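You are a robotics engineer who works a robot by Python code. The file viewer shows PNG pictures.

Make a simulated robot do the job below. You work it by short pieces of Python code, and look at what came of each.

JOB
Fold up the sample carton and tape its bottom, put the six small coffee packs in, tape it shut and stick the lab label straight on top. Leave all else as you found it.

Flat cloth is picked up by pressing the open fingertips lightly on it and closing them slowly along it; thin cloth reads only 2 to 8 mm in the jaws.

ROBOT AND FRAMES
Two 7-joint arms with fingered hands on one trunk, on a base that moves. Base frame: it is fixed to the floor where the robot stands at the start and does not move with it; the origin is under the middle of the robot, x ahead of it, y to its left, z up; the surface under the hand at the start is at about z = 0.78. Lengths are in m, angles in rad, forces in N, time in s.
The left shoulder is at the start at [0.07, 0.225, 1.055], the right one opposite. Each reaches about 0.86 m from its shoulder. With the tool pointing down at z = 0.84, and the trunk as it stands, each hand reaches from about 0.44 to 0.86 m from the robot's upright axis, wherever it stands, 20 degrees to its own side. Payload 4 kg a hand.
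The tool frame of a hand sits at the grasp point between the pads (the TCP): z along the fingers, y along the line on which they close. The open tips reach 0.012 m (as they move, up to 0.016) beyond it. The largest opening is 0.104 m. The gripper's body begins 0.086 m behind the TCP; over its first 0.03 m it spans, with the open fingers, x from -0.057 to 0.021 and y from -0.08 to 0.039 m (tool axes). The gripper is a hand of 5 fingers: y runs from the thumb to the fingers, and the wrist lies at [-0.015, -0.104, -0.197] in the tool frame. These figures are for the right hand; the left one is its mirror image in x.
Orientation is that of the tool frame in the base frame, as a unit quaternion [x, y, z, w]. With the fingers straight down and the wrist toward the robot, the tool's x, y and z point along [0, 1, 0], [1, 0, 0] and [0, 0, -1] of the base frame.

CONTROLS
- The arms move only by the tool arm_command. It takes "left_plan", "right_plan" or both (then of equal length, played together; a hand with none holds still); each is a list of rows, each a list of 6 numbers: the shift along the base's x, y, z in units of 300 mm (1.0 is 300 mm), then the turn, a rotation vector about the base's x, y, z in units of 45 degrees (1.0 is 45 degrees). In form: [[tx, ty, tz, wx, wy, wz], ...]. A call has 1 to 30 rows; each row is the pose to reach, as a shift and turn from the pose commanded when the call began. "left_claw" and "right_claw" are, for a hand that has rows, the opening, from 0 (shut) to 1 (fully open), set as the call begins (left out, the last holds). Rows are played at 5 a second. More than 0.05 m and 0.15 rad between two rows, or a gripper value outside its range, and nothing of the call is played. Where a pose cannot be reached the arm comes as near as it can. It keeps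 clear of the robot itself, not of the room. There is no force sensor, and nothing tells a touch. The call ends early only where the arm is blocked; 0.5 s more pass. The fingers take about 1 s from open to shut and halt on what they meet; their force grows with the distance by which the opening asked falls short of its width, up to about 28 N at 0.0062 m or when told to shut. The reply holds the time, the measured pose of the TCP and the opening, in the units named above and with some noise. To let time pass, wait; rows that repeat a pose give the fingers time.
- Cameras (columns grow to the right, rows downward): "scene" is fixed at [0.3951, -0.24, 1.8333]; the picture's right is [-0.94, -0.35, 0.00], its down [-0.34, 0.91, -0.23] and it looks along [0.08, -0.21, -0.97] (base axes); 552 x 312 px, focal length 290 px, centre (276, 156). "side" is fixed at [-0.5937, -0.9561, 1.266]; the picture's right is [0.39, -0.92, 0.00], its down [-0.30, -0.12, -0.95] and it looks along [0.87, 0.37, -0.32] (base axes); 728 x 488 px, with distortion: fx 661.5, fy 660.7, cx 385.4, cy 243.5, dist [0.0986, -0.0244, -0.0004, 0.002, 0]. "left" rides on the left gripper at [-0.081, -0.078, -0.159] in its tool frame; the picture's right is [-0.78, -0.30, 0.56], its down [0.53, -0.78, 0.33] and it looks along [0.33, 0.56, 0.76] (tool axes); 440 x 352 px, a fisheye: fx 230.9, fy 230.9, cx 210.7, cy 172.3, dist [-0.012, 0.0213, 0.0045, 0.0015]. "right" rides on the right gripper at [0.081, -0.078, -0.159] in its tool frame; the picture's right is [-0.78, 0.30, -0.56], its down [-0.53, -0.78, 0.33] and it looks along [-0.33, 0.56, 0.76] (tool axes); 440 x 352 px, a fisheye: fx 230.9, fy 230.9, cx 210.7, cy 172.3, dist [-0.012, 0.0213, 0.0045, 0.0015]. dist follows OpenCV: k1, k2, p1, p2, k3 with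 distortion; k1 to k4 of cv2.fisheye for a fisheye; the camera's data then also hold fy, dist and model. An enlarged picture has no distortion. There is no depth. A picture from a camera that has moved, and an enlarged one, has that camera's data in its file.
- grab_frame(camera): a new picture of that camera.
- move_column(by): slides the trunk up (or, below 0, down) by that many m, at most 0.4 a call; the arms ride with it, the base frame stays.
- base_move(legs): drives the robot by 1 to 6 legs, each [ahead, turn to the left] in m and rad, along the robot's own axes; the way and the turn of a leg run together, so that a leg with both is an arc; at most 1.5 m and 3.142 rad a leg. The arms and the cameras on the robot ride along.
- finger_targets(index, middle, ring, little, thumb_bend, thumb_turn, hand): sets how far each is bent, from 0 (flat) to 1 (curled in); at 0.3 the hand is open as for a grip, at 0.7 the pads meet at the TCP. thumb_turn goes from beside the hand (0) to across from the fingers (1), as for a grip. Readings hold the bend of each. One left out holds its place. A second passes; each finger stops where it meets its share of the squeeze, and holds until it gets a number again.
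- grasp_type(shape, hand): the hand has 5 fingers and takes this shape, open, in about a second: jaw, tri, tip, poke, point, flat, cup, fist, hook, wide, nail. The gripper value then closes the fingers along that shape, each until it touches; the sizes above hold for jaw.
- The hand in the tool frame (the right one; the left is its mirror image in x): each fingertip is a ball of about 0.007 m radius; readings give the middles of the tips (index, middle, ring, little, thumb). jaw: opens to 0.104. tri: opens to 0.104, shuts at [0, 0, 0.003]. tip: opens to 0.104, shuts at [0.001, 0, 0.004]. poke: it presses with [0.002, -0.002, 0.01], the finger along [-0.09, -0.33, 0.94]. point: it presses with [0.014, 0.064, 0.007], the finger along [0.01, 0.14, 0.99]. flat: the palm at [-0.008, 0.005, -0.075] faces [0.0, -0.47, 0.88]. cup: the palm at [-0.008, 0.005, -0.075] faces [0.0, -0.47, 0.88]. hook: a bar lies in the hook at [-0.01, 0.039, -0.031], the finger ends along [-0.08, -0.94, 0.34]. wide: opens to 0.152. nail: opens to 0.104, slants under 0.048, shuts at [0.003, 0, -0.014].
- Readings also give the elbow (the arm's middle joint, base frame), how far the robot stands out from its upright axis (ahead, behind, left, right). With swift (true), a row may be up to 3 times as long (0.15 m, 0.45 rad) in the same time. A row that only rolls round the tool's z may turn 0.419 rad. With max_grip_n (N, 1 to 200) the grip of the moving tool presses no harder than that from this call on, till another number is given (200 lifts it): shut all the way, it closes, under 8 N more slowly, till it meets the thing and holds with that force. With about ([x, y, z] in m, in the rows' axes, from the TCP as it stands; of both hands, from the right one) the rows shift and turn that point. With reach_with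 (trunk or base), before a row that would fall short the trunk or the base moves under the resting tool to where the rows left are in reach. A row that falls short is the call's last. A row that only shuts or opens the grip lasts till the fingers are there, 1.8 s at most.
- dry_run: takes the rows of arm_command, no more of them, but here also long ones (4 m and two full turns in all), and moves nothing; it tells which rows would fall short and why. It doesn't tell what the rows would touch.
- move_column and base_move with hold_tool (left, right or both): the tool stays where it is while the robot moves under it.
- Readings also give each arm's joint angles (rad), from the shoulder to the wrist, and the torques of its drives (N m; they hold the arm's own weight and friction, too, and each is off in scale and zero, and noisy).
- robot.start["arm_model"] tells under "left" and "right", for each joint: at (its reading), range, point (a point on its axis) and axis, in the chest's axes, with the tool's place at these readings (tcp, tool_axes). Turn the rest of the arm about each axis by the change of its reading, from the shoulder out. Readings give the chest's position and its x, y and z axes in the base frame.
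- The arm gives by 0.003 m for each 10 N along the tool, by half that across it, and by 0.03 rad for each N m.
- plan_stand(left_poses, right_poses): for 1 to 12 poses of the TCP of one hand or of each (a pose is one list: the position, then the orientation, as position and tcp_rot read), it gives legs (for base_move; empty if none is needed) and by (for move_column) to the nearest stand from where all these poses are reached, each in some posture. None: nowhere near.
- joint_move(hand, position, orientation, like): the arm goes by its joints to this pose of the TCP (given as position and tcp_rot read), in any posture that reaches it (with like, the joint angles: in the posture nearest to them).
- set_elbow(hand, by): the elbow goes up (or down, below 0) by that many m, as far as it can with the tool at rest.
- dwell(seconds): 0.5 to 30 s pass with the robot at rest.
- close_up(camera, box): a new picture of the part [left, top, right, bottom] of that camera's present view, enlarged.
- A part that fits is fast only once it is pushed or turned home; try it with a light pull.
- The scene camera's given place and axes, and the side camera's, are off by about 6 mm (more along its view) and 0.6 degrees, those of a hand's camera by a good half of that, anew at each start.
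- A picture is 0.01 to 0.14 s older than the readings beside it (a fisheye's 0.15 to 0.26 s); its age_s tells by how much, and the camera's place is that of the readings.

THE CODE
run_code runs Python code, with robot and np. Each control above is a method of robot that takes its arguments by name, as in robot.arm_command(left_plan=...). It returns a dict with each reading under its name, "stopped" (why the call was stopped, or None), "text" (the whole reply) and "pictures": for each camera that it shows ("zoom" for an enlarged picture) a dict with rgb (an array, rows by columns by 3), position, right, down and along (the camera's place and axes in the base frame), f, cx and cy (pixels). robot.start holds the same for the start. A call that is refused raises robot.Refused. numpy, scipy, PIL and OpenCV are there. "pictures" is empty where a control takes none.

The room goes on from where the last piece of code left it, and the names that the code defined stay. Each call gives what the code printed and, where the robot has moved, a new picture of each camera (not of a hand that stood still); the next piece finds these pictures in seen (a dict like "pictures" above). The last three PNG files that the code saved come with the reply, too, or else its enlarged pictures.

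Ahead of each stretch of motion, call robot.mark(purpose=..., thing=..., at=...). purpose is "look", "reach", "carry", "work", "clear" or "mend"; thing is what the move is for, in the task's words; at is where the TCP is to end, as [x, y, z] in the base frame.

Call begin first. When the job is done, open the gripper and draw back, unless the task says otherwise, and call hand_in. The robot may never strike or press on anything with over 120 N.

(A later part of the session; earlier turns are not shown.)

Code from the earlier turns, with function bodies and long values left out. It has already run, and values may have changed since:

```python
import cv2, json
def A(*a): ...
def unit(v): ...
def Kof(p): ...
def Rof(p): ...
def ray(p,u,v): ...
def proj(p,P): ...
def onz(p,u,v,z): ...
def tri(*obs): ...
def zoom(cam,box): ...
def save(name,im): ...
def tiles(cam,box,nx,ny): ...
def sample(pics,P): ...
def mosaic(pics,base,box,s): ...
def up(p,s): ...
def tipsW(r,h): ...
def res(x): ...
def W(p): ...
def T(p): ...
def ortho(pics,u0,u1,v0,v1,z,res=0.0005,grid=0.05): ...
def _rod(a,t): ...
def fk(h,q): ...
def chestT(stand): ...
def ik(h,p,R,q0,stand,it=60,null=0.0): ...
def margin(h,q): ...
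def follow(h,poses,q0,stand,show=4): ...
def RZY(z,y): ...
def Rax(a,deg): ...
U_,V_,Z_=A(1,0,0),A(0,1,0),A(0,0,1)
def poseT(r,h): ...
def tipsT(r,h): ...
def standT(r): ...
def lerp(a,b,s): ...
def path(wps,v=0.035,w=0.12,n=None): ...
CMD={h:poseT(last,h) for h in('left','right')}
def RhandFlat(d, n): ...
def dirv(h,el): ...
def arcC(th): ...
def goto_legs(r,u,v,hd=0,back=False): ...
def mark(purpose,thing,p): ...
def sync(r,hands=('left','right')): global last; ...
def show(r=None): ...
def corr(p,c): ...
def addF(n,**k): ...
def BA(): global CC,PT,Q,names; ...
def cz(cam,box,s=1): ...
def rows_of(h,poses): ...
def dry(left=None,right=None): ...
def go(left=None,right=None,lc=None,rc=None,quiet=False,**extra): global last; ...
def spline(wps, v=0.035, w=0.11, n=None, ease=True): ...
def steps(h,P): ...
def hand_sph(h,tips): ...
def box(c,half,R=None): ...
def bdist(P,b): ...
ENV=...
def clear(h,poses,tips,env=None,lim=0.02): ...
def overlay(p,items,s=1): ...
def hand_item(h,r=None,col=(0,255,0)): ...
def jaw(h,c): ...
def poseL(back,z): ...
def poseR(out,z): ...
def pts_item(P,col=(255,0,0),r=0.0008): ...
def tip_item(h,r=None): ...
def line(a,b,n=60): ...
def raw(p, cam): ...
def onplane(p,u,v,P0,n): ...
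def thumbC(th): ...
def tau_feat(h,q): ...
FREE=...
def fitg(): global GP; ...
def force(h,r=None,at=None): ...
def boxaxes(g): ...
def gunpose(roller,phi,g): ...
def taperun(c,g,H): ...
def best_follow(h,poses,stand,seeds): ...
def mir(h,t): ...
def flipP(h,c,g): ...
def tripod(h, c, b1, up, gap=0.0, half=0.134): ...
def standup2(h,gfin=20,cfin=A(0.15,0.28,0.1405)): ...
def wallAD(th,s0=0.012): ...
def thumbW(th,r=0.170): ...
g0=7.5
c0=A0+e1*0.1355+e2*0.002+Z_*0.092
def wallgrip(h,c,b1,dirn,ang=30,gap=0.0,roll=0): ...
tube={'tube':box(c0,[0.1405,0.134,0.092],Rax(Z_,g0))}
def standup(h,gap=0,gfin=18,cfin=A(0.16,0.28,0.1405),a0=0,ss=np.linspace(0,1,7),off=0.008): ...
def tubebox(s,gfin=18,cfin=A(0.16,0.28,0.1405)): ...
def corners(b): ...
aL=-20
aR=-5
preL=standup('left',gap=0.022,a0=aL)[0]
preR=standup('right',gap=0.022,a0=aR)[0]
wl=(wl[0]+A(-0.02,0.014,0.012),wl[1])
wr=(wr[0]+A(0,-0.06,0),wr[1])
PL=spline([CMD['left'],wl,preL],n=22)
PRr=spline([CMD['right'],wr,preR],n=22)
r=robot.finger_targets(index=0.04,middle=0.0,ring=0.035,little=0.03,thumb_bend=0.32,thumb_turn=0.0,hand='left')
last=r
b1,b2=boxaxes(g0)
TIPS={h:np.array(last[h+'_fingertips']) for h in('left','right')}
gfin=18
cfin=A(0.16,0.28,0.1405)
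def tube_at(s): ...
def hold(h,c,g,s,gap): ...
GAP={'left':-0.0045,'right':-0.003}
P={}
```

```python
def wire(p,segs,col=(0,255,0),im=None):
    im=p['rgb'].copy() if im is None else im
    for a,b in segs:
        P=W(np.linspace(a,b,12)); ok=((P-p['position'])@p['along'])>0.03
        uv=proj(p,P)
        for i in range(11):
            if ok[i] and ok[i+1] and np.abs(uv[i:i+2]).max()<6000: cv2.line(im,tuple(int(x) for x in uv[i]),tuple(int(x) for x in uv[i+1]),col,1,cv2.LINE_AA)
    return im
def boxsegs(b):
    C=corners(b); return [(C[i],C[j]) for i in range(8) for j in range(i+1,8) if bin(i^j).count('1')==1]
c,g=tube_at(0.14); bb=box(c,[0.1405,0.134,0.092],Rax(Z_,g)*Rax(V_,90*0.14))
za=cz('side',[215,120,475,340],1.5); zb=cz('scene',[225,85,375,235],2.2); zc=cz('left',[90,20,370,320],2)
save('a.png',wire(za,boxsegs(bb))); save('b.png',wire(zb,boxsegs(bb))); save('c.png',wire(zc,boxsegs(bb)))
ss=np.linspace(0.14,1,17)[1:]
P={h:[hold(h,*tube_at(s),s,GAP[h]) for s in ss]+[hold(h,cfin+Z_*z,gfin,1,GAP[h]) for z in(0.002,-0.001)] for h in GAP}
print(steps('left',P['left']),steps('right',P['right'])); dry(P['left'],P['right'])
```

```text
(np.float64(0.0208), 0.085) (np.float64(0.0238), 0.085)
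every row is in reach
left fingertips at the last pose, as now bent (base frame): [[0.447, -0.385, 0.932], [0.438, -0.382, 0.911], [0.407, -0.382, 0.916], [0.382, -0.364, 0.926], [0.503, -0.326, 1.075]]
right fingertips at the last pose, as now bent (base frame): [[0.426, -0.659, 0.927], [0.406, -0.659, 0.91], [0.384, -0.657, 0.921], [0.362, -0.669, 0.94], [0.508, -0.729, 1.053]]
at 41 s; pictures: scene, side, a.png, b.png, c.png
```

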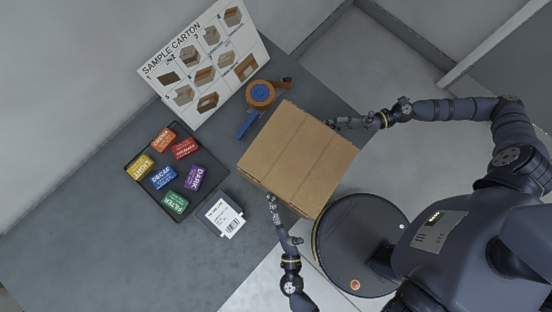

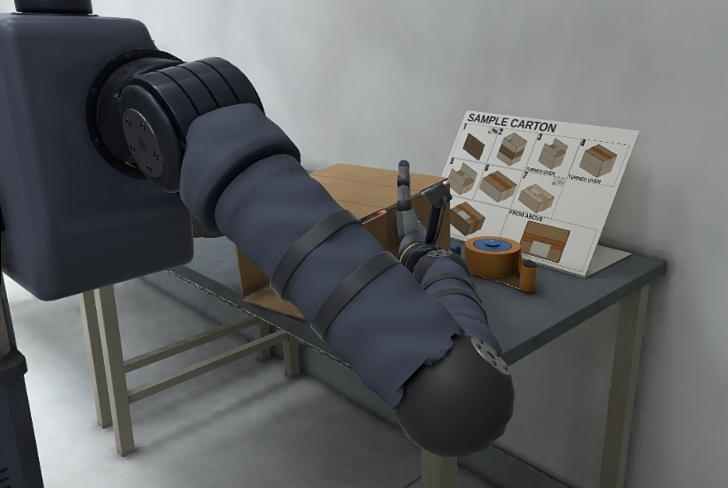

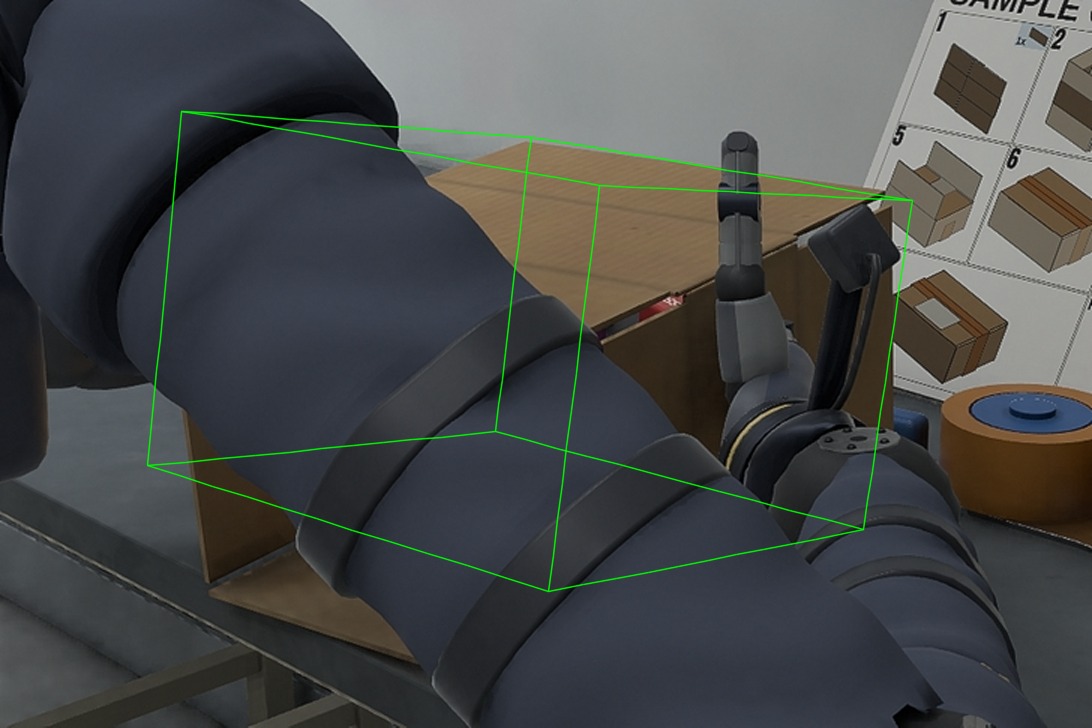

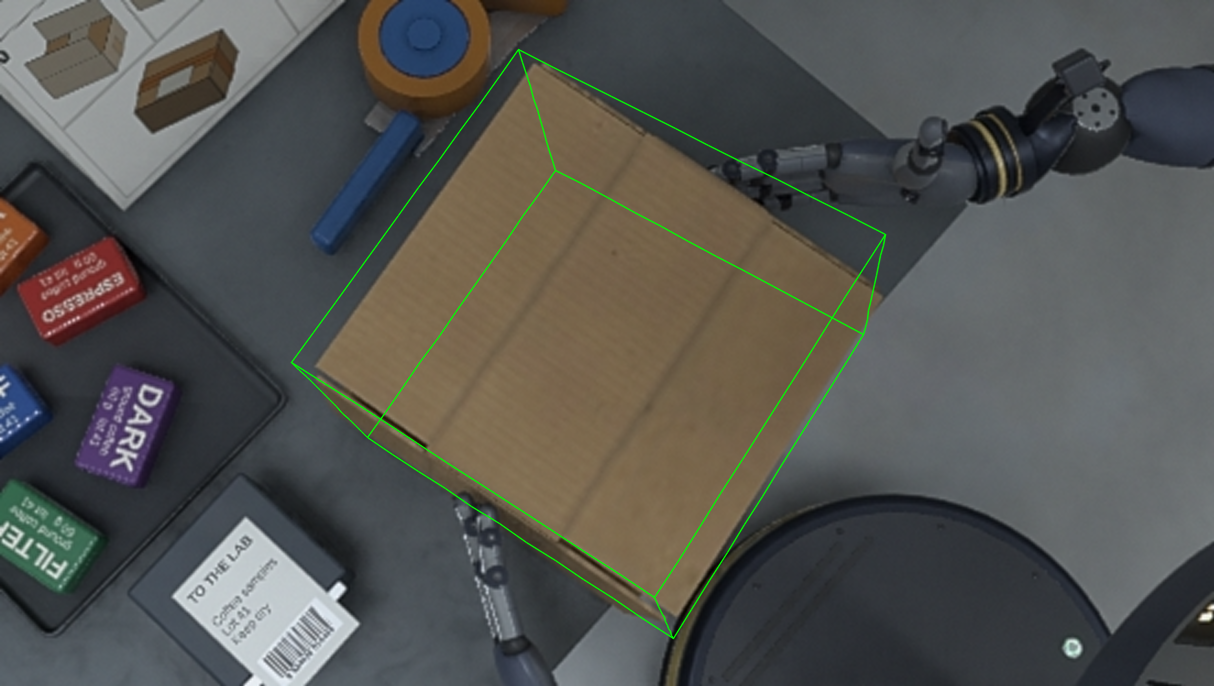

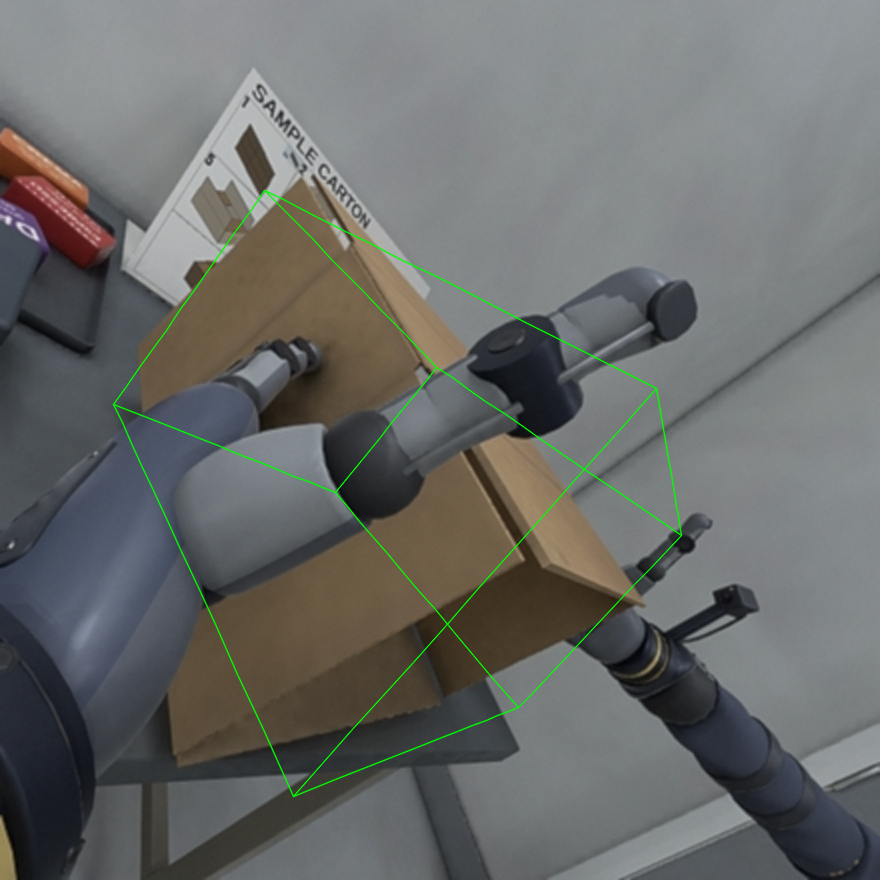

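```python
c,g=tube_at(0.14); b1,b2=boxaxes(g)
tl=tipsT(last,'left'); tr=tipsT(last,'right'); print(tl[:3],tr[:3],(tl[:3]-tr[:3])@b1)
FREE+=[('left',[-0.44,0.621,-0.01,1.758,2.686,-0.88,-0.869],[2.6,9.64,4.24,5.24,0.57,-0.54,-0.21]),('right',[-0.093,0.723,-0.401,1.862,2.438,-0.616,-0.349],[4.7,9.16,5.82,6.28,0.48,-0.21,-0.16]),
('left',[0.527,1.294,-0.979,2.065,1.082,-0.798,-0.375],[8.18,11.15,6.6,2.55,0.0,0.82,-0.02]),('right',[0.61,0.83,-0.65,1.635,2.408,-0.966,-1.387],[9.5,8.1,8.44,3.87,0.88,0.19,0.13])]
print(fitg())
print(force('left',at=tl[1]),force('right',at=tr[1]))
for uv in[(316,366),(534,66),(884,297),(668,617)]: print(T(onz(zb,*uv,0.78+0.185)))
print(T(tri((zb,316,366),(za,528,141))[0]),T(tri((zb,534,66),(za,884,190))[0]),T(tri((zb,668,617),(zc,549,567))[0]),T(tri((za,208,582),(zc,174,750))[0]),T(tri((zb,884,297),(zc,645,605))[0]))
zd=cz('right',[200,80,300,170],2.5); ze=cz('left',[130,90,230,170],2.5)
save('a.png',overlay(zd,[tip_item('right')])); save('b.png',overlay(ze,[tip_item('left')]))
```

```text
[[0.1064 0.4735 0.1692]
 [0.1243 0.4743 0.1441]
 [0.1135 0.4748 0.1274]] [[0.1524 0.1967 0.1718]
 [0.1628 0.2002 0.1483]
 [0.1501 0.1957 0.1289]] [0.2806 0.2768 0.2814]
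[[-2.21  2.13  0.06  0.02 -0.    0.06 -0.07]
 [-0.17  2.35  1.95 -0.65  0.01 -0.25  0.04]
 [-0.11  0.64  0.52  0.31 -0.11  0.19 -0.02]
 [-4.37  2.87  1.2   0.34  0.1   0.16  0.1 ]
 [ 0.98  1.33  0.12 -0.54  0.05  0.05 -0.02]
 [-1.36  1.35  1.26  0.36  0.07  0.09  0.05]
 [-0.45  0.37  0.01 -0.19 -0.07  0.13 -0.09]
 [-4.27  0.72  1.76  0.14 -0.01 -0.01  0.09]]
(array([ 5.5, -4.8,  0.1]), array([ 0.33,  1.47, -0.  , -0.21,  0.06, -0.03,  0.  ])) (array([-7. , -5.9,  3. ]), array([-2.54, -1.37,  0.93,  0.37,  0.11,  0.06,  0.07]))
[0.2574 0.4836 0.185 ]
[0.2975 0.2252 0.185 ]
[0.0102 0.1877 0.185 ]
[-0.0225  0.4463  0.185 ]
[0.2546 0.4837 0.2004] [0.2907 0.2335 0.2079] [-0.0244  0.4466  0.2017] [-0.0052  0.4445  0.009 ] [0.0102 0.1968 0.2085]
at 41 s; pictures: a.png, b.png
```

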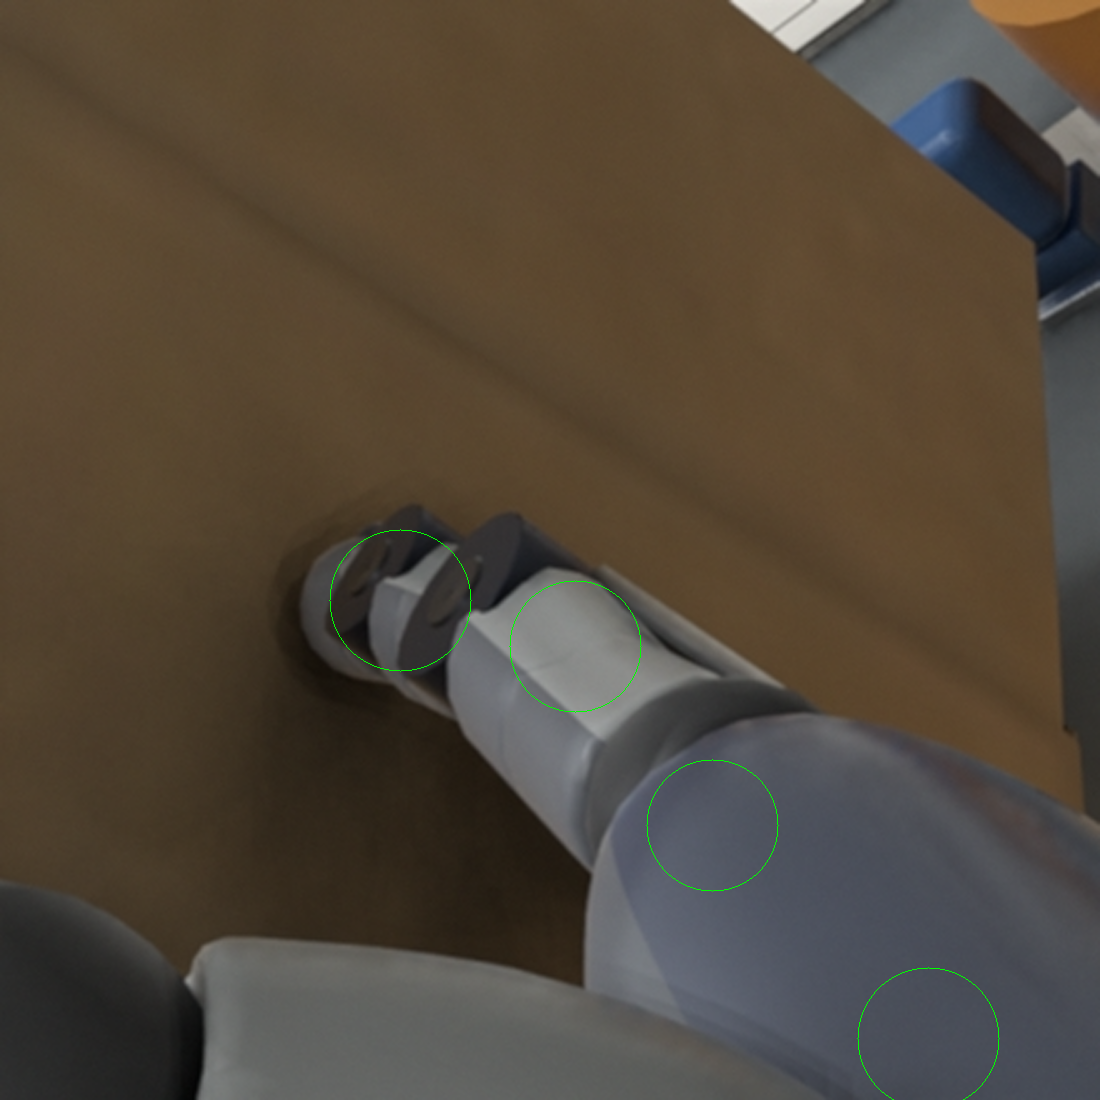

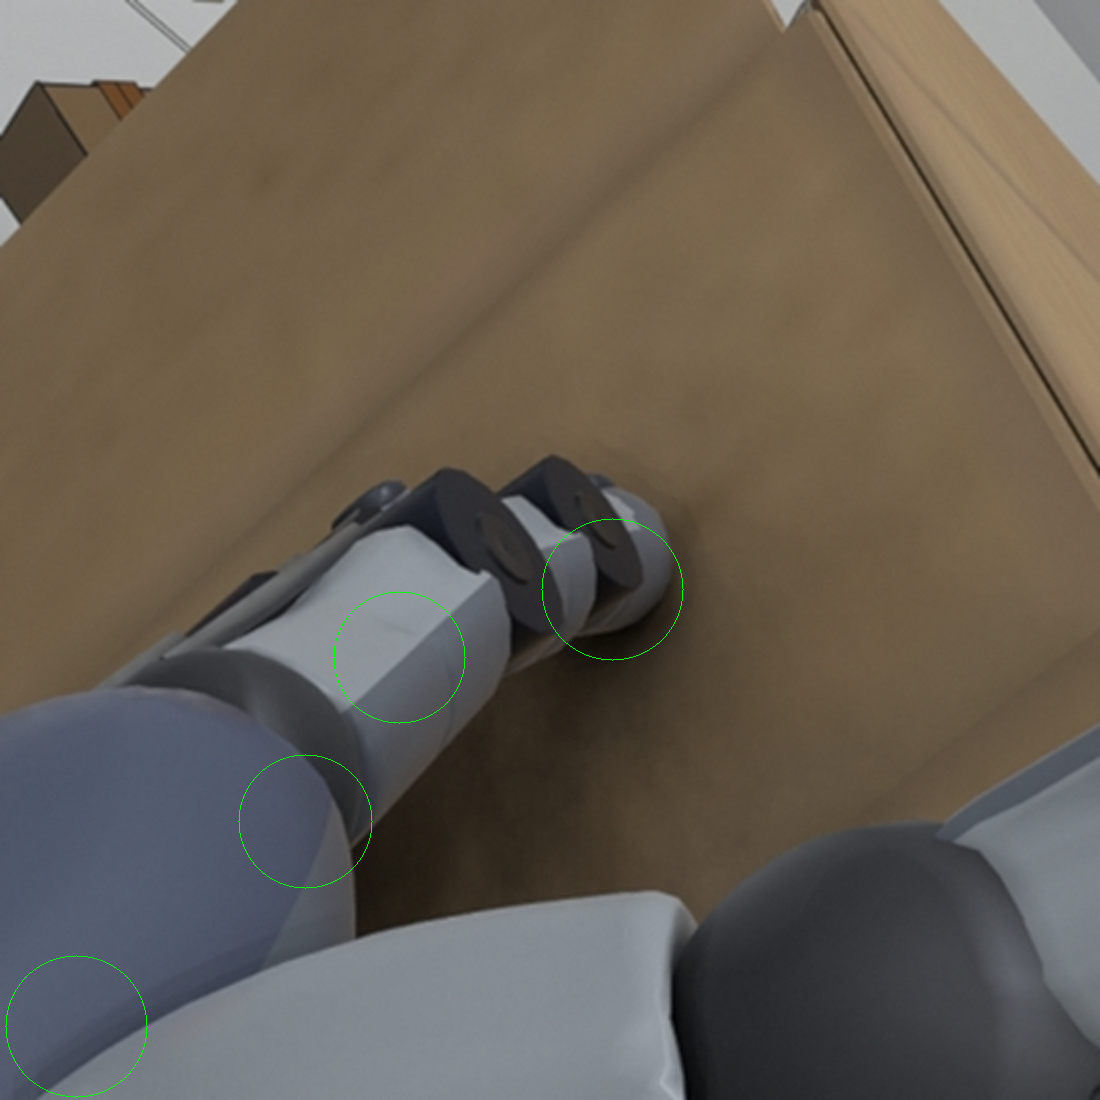

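```python
for h,n in(('left',-b1),('right',b1)):
    q=np.array(last[h+'_joint angles']); x,R,pts,axs=fk(h,q); c_,Rc=chestT(standT(last)); P_=Rc.T@(tipsT(last,h)[:3].mean(0)-c_)
    J=np.cross(axs,P_-pts); print(h,'dtau',(np.array(last[h+'_joint torques'])-tau_feat(h,q)@GP).round(2),'per N',(J@(Rc.T@n)).round(2))
    print((np.array(last[h+'_fingertips'])-TIPS[h])*1000)
    pl_=CMD[h][0]+CMD[h][1].apply(TIPS[h][:3]); print('planned',pl_@b1,'real',tipsT(last,h)[:3]@b1)
za=cz('side',[225,255,345,335],1.5); zb=cz('scene',[225,85,375,235],2.2); zc=cz('right',[60,30,320,320],2.5)
save('a.png',za['rgb']); save('b.png',zb['rgb']); save('c.png',zc['rgb'])
```

```text
left dtau [ 1.71  1.38 -0.86  0.6  -0.01 -0.27  0.03] per N [ 0.04 -0.01 -0.34  0.27 -0.03 -0.19 -0.  ]
[[  0.    0.    0. ]
 [  5.2   0.4   2.1]
 [ -1.1  -1.3   0.6]
 [ -0.5   1.3  -0.3]
 [ -8.3 -28.  -14.3]]
planned [0.4482 0.4482 0.4488] real [0.4511 0.4492 0.4513]
right dtau [-2.84 -0.13  1.46  1.59  0.19 -0.35 -0.05] per N [-0.04 -0.32 -0.26  0.37  0.01 -0.2  -0.  ]
[[ 0.   0.   0. ]
 [ 0.4  0.   1.2]
 [ 0.2 -0.2 -0.9]
 [ 0.   0.   0. ]
 [ 0.   0.   0. ]]
planned [0.1729 0.1737 0.1732] real [0.1706 0.1723 0.1699]
at 41 s; pictures: a.png, b.png, c.png
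```

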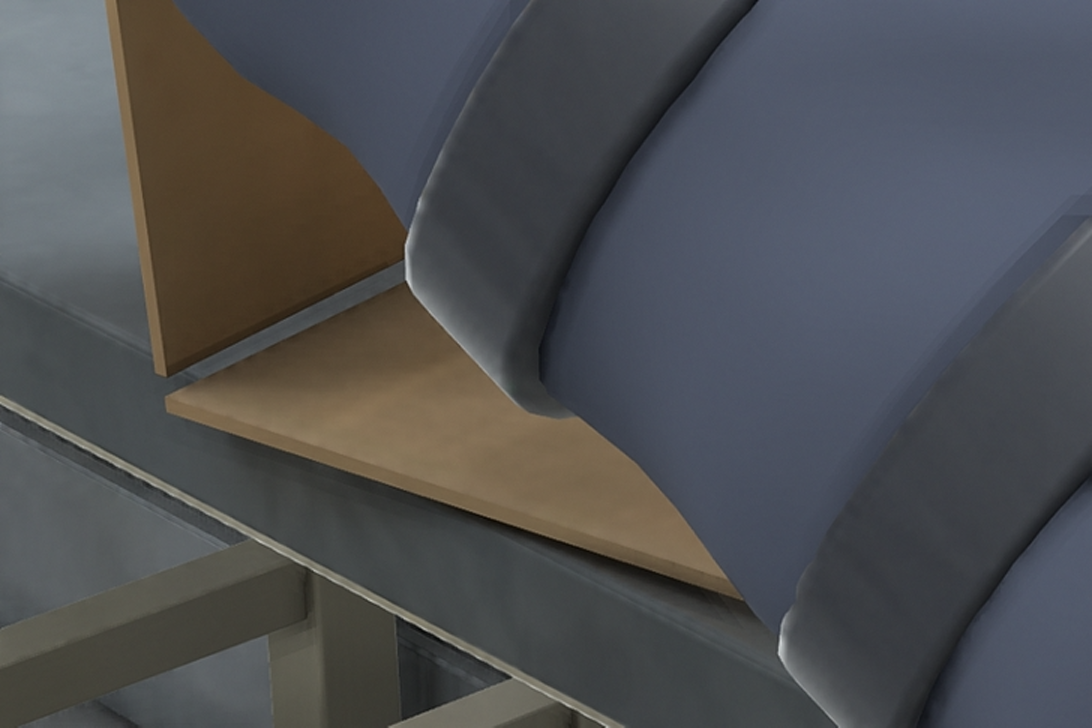

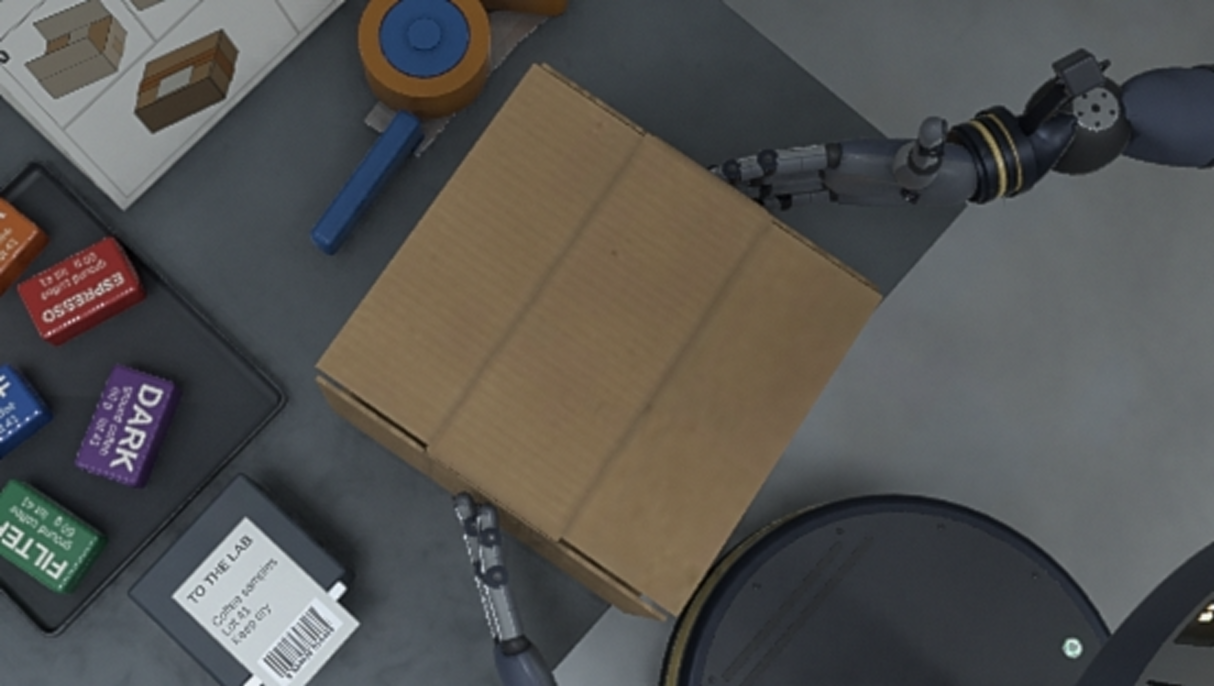

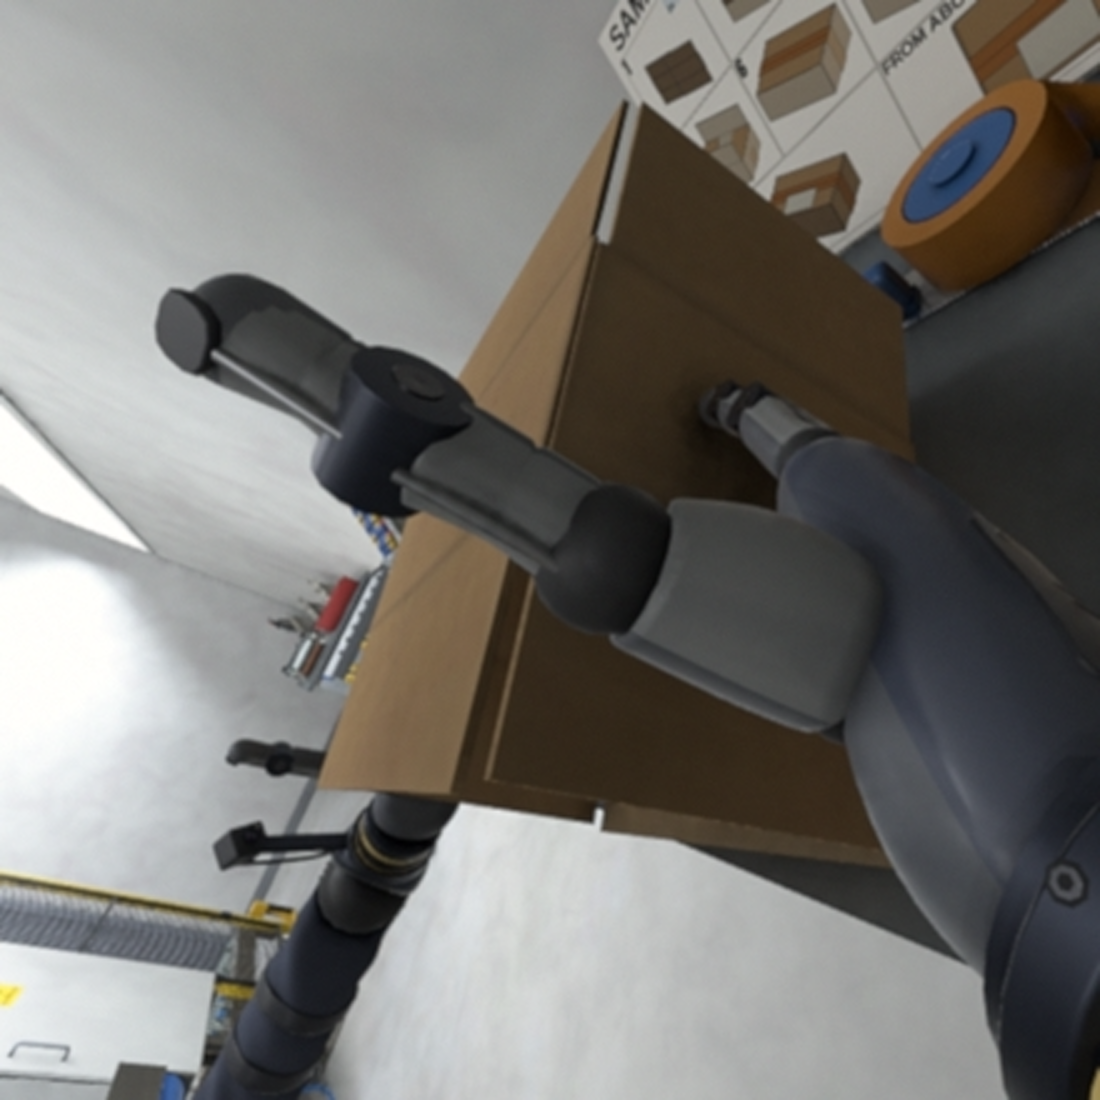

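```python
c,g=tube_at(0.14); HALF=0.1325
cn=A(0.1328,0.338,0.092)
P={}
for h in GAP:
    cur=CMD[h]; n=b1 if h=='right' else -b1
    a=(cur[0]-Z_*0.010,cur[1]); b=(cur[0]-Z_*0.019,cur[1]); d=(b[0]-n*0.012,cur[1])
    P[h]=[a,b,b,d]+path([d,hold(h,cn,7.5,0,0.010)],n=4)
mark('mend','sample carton',P['right'][-1][0])
go(P['left'],P['right'])
za=cz('side',[215,150,455,370],1.6); zb=cz('scene',[225,85,375,235],2.2); zc=cz('left',[90,20,370,320],2.5)
save('a.png',za['rgb']); save('b.png',zb['rgb']); save('c.png',zc['rgb'])
print(last['left_fingertips'],last['right_fingertips'])
```

```text
t 43.3 stopped None stand [-0.363  0.276  0.003  0.385]
left p [0.0222 0.4582 0.0753] dp [ 1.9  1.2 -1.3] dR [-0.2 -0.1  0.2] w 0.1492 fingers [0.04, 0.0, 0.03, 0.02, 0.33, 0.01] 
   q [-0.401, 0.456, 0.058, 1.775, 2.447, -0.902, -0.71] tau [2.67, 7.56, 3.64, 6.29, 0.6, -0.17, -0.11] elbow [-0.39  0.65  0.1 ]
right p [0.0512 0.1925 0.102 ] dp [-1.2 -0.8  0. ] dR [0.1 0.1 0.2] w 0.1497 fingers [0.01, 0.0, 0.03, 0.03, 0.34, 0.03] 
   q [-0.072, 0.707, -0.421, 1.85, 2.419, -0.607, -0.335] tau [4.76, 9.25, 5.33, 6.5, 0.52, -0.12, -0.08] elbow [-0.29 -0.16  0.13]
[[-0.0109, 0.0918, -0.02], [0.0112, 0.1063, -0.0193], [0.032, 0.095, -0.0212], [0.0539, 0.0732, -0.0346], [-0.1085, -0.0257, -0.0789]] [[0.0108, 0.0942, -0.0217], [-0.0107, 0.106, -0.02], [-0.0316, 0.0949, -0.0211], [-0.0521, 0.0744, -0.0348], [0.1081, -0.0266, -0.0783]]
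at 43 s; pictures: scene, right, left, side, a.png, b.png, c.png
```

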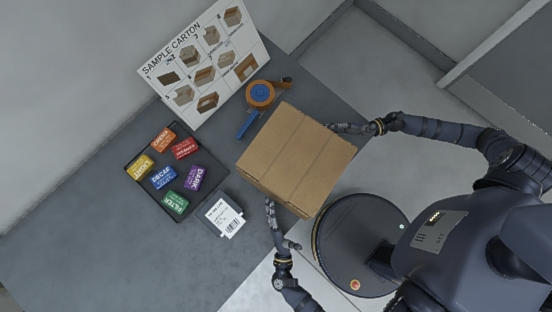

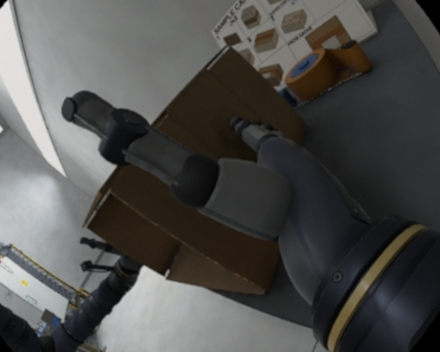

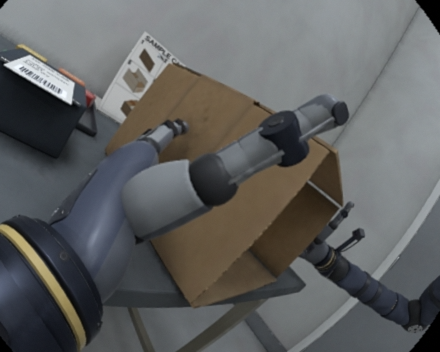

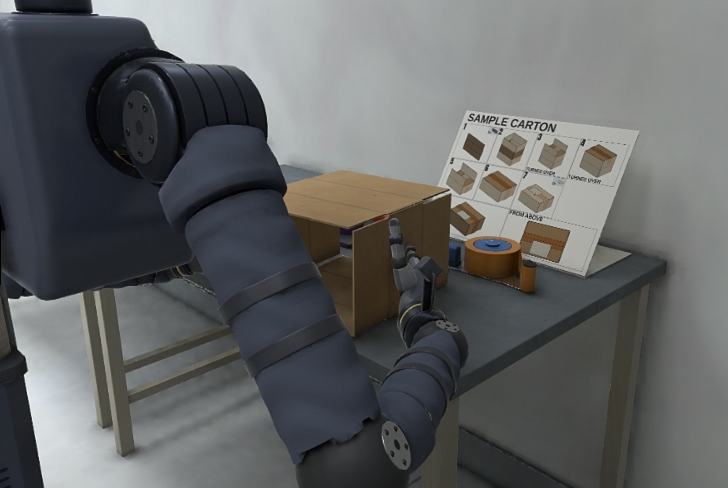

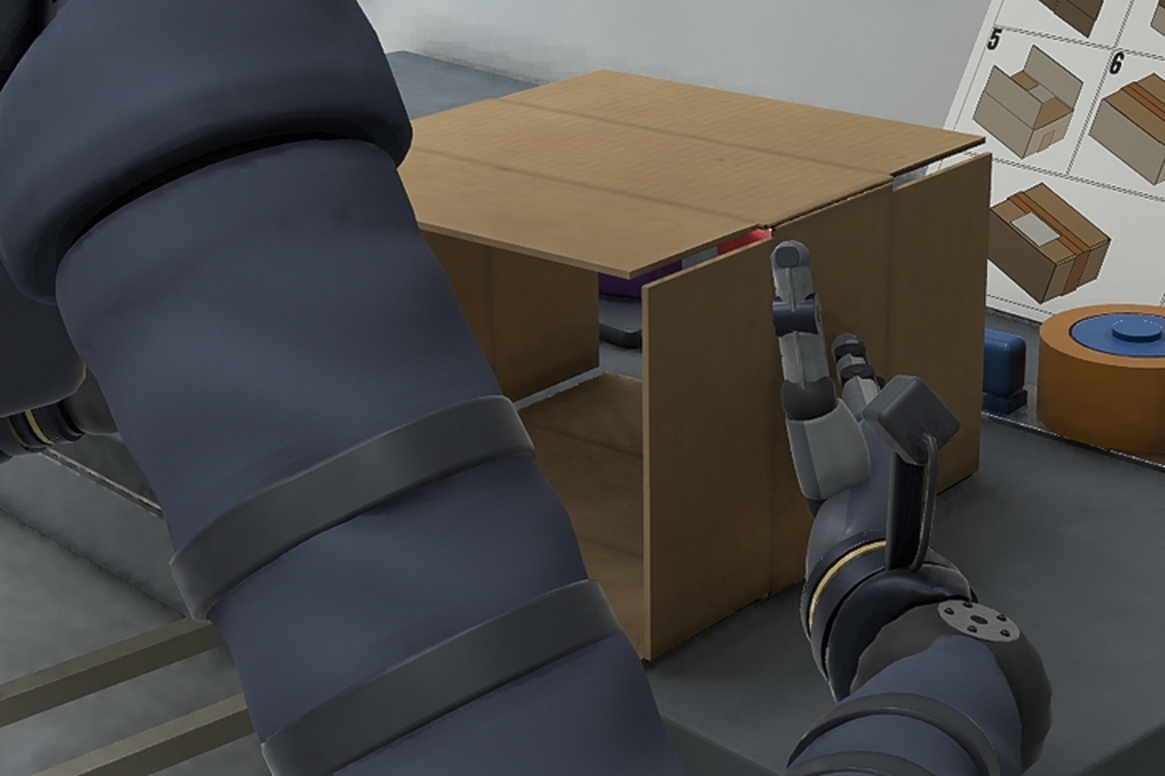

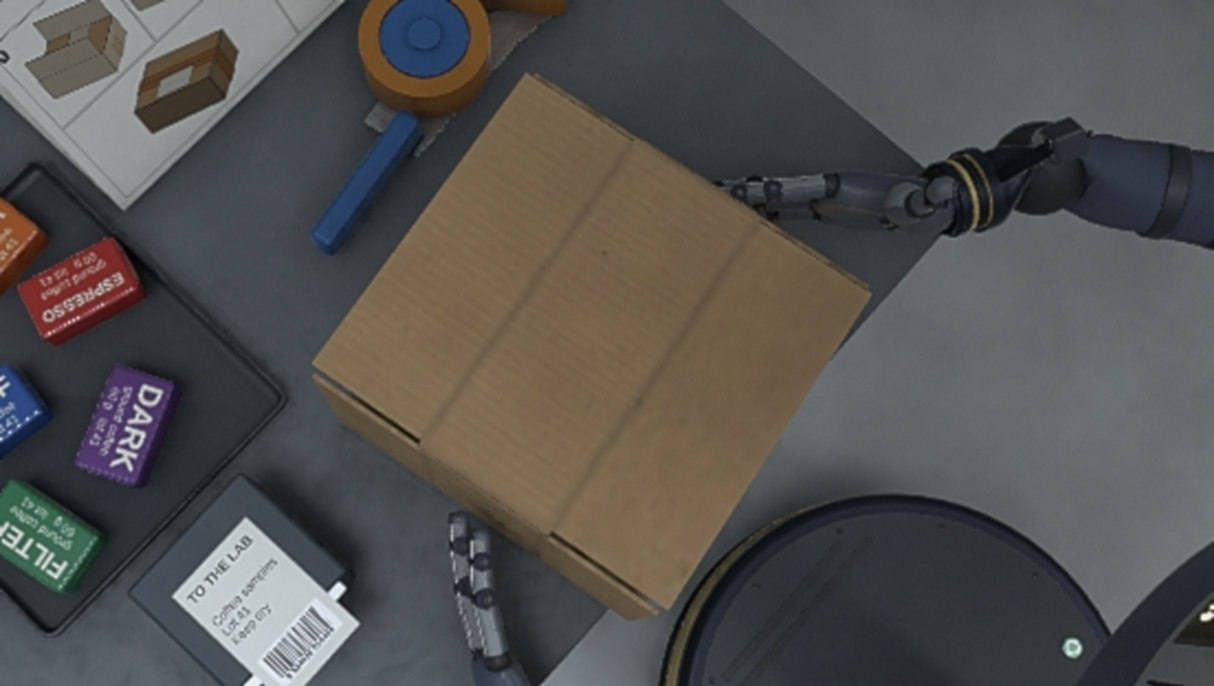

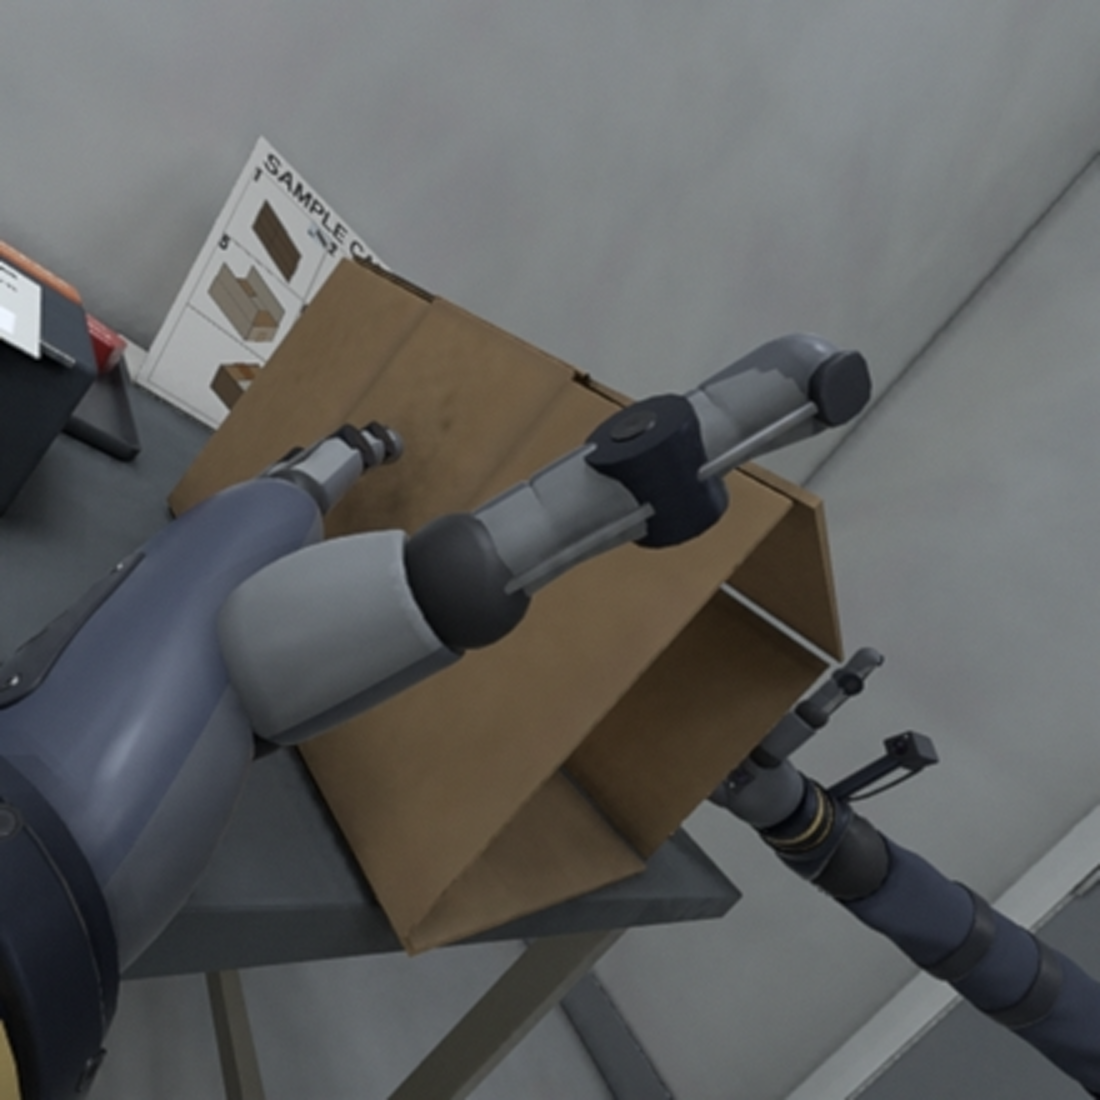

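```python
TL=T(tri((zb,313,364),(za,603,69))[0]); TR=T(tri((zb,526,73),(za,985,137))[0]); NR=T(tri((zb,871,295),(za,630,272))[0]); print(TL,TR,NR)
for uv in[(420,445),(550,534),(633,140),(763,222),(669,609)]: print(T(onz(zb,*uv,0.78+0.1855)))
print('bottom nearR',T(onz(za,650,658,0.78+0.006)),'farR',T(onz(za,978,468,0.78+0.006)),'nearL',T(onz(zb,630,619,0.78+0.005)),T(tri((zb,630,619),(zc,411,951))[0]))
print('top of right flap near',T(tri((za,649,285),(zc,828,665))[0]),'bottom',T(tri((za,650,658),(zc,643,868))[0]))
```

```text
[0.2595 0.4841 0.1861] [0.2974 0.2336 0.1861] [0.0178 0.1931 0.1865]
[0.1698 0.4746 0.1855]
[0.0681 0.459  0.1855]
[0.2093 0.2193 0.1855]
[0.1045 0.2032 0.1855]
[-0.0196  0.4422  0.1855]
bottom nearR [0.0239 0.1903 0.006 ] farR [0.2953 0.2288 0.006 ] nearL [-0.0163  0.4493  0.005 ] [-0.0182  0.4483  0.0057]
top of right flap near [0.0224 0.1863 0.1801] bottom [0.0209 0.1896 0.0041]
at 43 s; pictures: none, as the robot has not moved
```

```python
c0=A(0.138,0.3397,0.093); g0=8.5; GAP={'left':-0.008,'right':-0.007}
TIPS['left'][4]=last['left_fingertips'][4]
def wristF(h,n,at=None):
    q=np.array(last[h+'_joint angles']); x,R,pts,axs=fk(h,q); c_,Rc=chestT(standT(last)); P_=Rc.T@((tipsT(last,h)[:3].mean(0) if at is None else at)-c_)
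    J=np.cross(axs,P_-pts)@(Rc.T@n); dt=np.array(last[h+'_joint torques'])-tau_feat(h,q)@GP
    sg=A(4,2.5,1.5,0.7,0.12,0.14,0.08); return round(float(((J/sg)@(dt/sg))/((J/sg)@(J/sg))),1),round(float(1/np.linalg.norm(J/sg)),1)
FREE+=[(h,last[h+'_joint angles'],last[h+'_joint torques']) for h in GAP]; fitg()
P={}
for h in GAP:
    P[h]=[hold(h,c0,g0,0,x) for x in(0.004,-0.001,-0.005,GAP[h],GAP[h])]+[hold(h,c0+Z_*z,g0,0,GAP[h]) for z in(0.004,0.011,0.019,0.024)]
mark('carry','sample carton',hold('right',cfin,gfin,1,0)[0])
go(P['left'],P['right'])
b1,b2=boxaxes(g0); print(wristF('left',-b1),wristF('right',b1),(tipsT(last,'left')[:3]-tipsT(last,'right')[:3])@b1)
bb=box(c0+Z_*0.024,[0.1405,0.1325,0.093],Rax(Z_,g0))
za=cz('side',[215,130,475,350],1.5); zc=cz('left',[90,20,370,320],2)
save('a.png',wire(za,boxsegs(bb))); save('c.png',wire(zc,boxsegs(bb)))
```

```text
t 45.5 stopped None stand [-0.363  0.276  0.003  0.385]
left p [0.0282 0.4435 0.1009] dp [ 2.1  4.6 -0.7] dR [-0.2 -0.   1.7] w 0.1491 fingers [0.04, 0.0, 0.01, 0.02, 0.33, 0.01] 
   q [-0.421, 0.442, 0.052, 1.887, 2.407, -0.789, -0.661] tau [3.14, 7.28, 0.21, 7.84, 0.15, -1.58, -0.13] elbow [-0.4   0.64  0.11]
right p [0.0604 0.2094 0.1271] dp [ 2.8 -1.1  0.1] dR [-0.2  0.2 -1.8] w 0.1498 fingers [0.01, 0.0, 0.03, 0.03, 0.34, 0.03] 
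   q [-0.012, 0.73, -0.469, 1.922, 2.367, -0.503, -0.234] tau [5.02, 6.12, 2.36, 8.88, 0.39, -1.29, -0.22] elbow [-0.28 -0.16  0.14]
(6.5, 0.7) (5.9, 0.7) [0.2786 0.2781 0.2773]
at 46 s; pictures: scene, right, left, side, a.png, c.png
```

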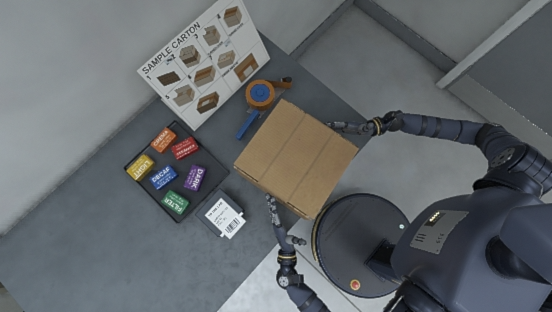

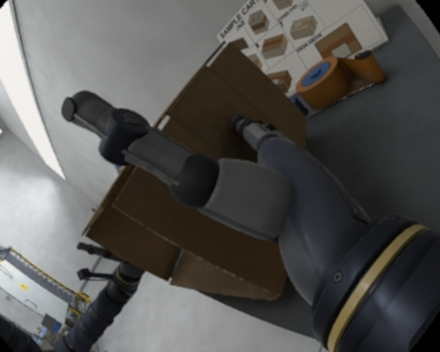

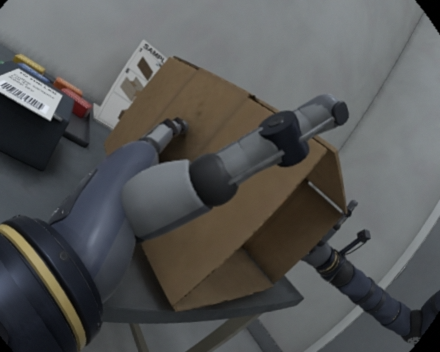

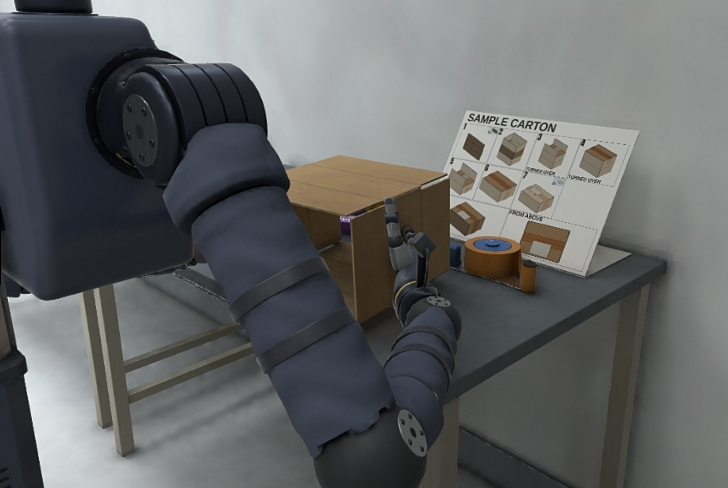

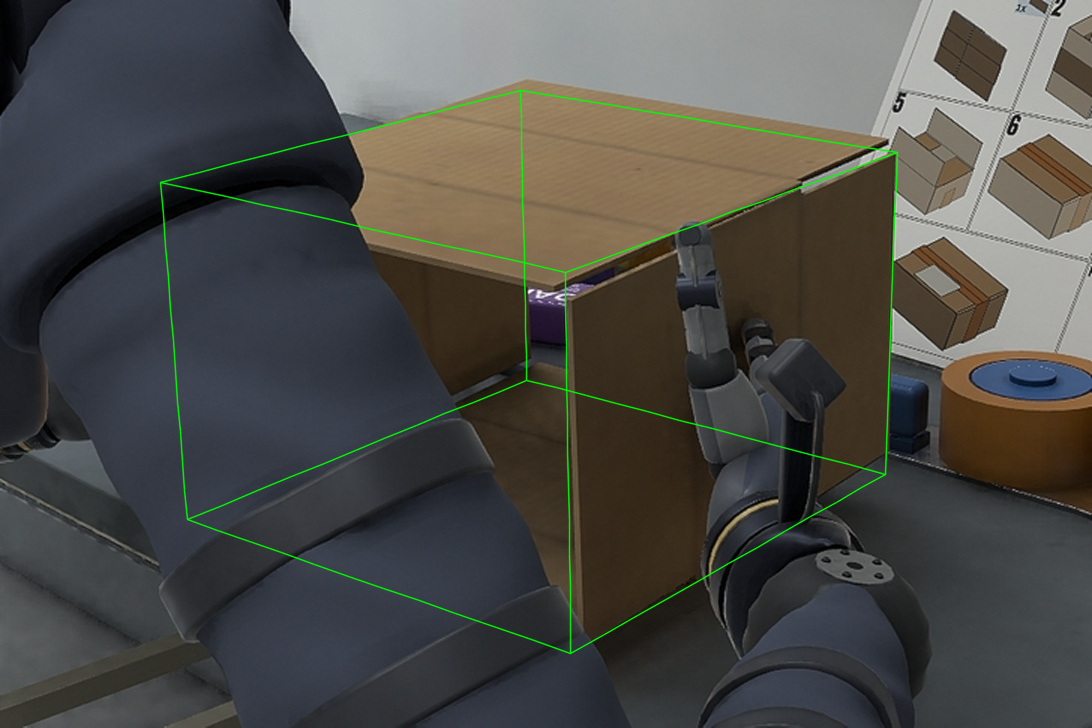

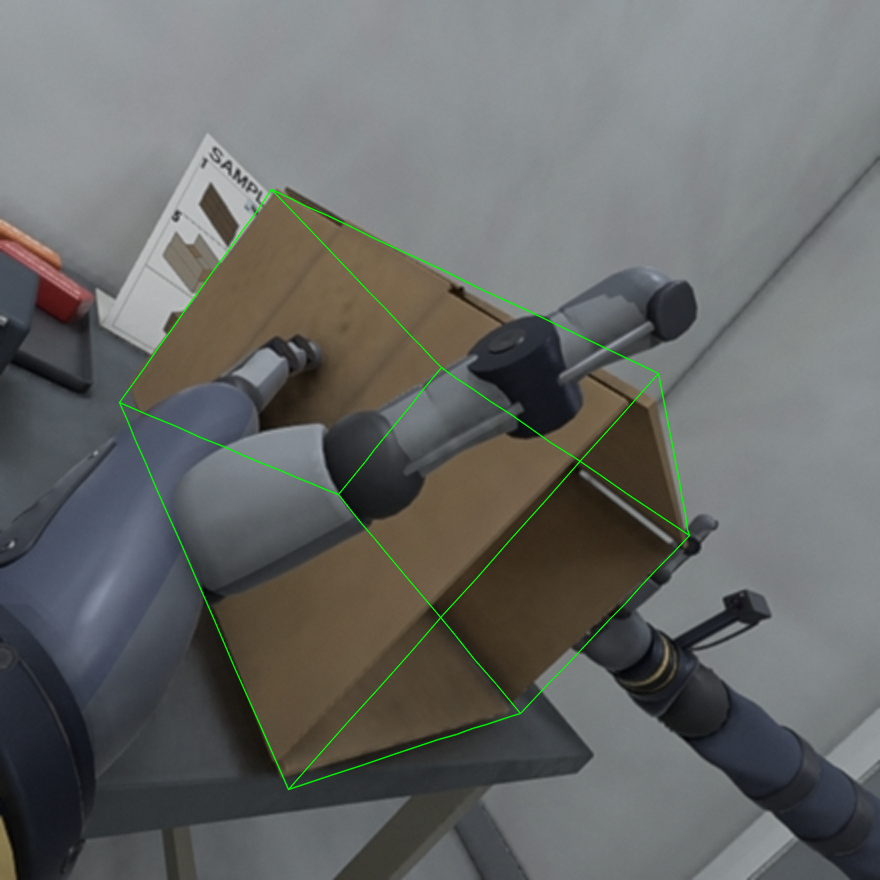

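```python
GAP={'left':-0.0095,'right':-0.0085}
def tube_at(s):
    g=g0+(gfin-g0)*s; c=c0+(cfin-c0)*s; a=np.radians(90*s)
    c[2]=0.1405*np.sin(a)+0.093*np.cos(a)+0.024
    return c,g
ss=np.linspace(0,0.92,17)[1:]
P={h:[hold(h,*tube_at(s),s,GAP[h]) for s in ss] for h in GAP}
dry([*P['left'],hold('left',cfin,gfin,1.1,GAP['left'])],[*P['right'],hold('right',cfin,gfin,1.1,GAP['right'])])
go(P['left'],P['right'])
c,g=tube_at(0.92); b1,b2=boxaxes(g); print(wristF('left',-b1),wristF('right',b1))
bb=box(c,[0.1405,0.1325,0.093],Rax(Z_,g)*Rax(V_,90*0.92))
za=cz('side',[215,60,515,350],1.5); zb=cz('scene',[225,65,385,235],2.2)
save('a.png',wire(za,boxsegs(bb))); save('b.png',wire(zb,boxsegs(bb)))
```

```text
every row is in reach
left fingertips at the last pose, as now bent (base frame): [[0.448, -0.39, 0.927], [0.43, -0.386, 0.907], [0.407, -0.381, 0.912], [0.382, -0.372, 0.934], [0.526, -0.334, 1.062]]
right fingertips at the last pose, as now bent (base frame): [[0.428, -0.651, 0.925], [0.405, -0.647, 0.913], [0.385, -0.65, 0.924], [0.366, -0.662, 0.946], [0.528, -0.723, 1.034]]
t 50.3 stopped None stand [-0.363  0.276  0.003  0.386]
left p [0.0989 0.3897 0.2674] dp [ 0.3  5.  -1. ] dR [1.4 0.1 0.3] w 0.1478 fingers [0.0, 0.0, 0.04, 0.02, 0.33, 0.01] 
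   q [0.304, 0.663, -0.098, 2.344, 1.206, -1.342, 2.417] tau [10.02, 6.13, 3.68, 3.86, 0.99, 2.17, -0.16] elbow [-0.2   0.7   0.14]
right p [0.1904 0.1722 0.2729] dp [ 0.6 -2.6 -1.3] dR [-0.8 -0.5 -0.2] w 0.154 fingers [0.02, 0.0, 0.0, 0.03, 0.34, 0.03] 
   q [1.344, 0.82, -1.265, 1.412, 2.283, -1.3, 1.646] tau [12.32, -3.61, 10.23, 3.33, 2.09, 0.36, -0.12] elbow [-0.06 -0.18  0.34]
(8.1, 0.6) (7.4, 0.6)
at 50 s; pictures: scene, right, left, side, a.png, b.png
```

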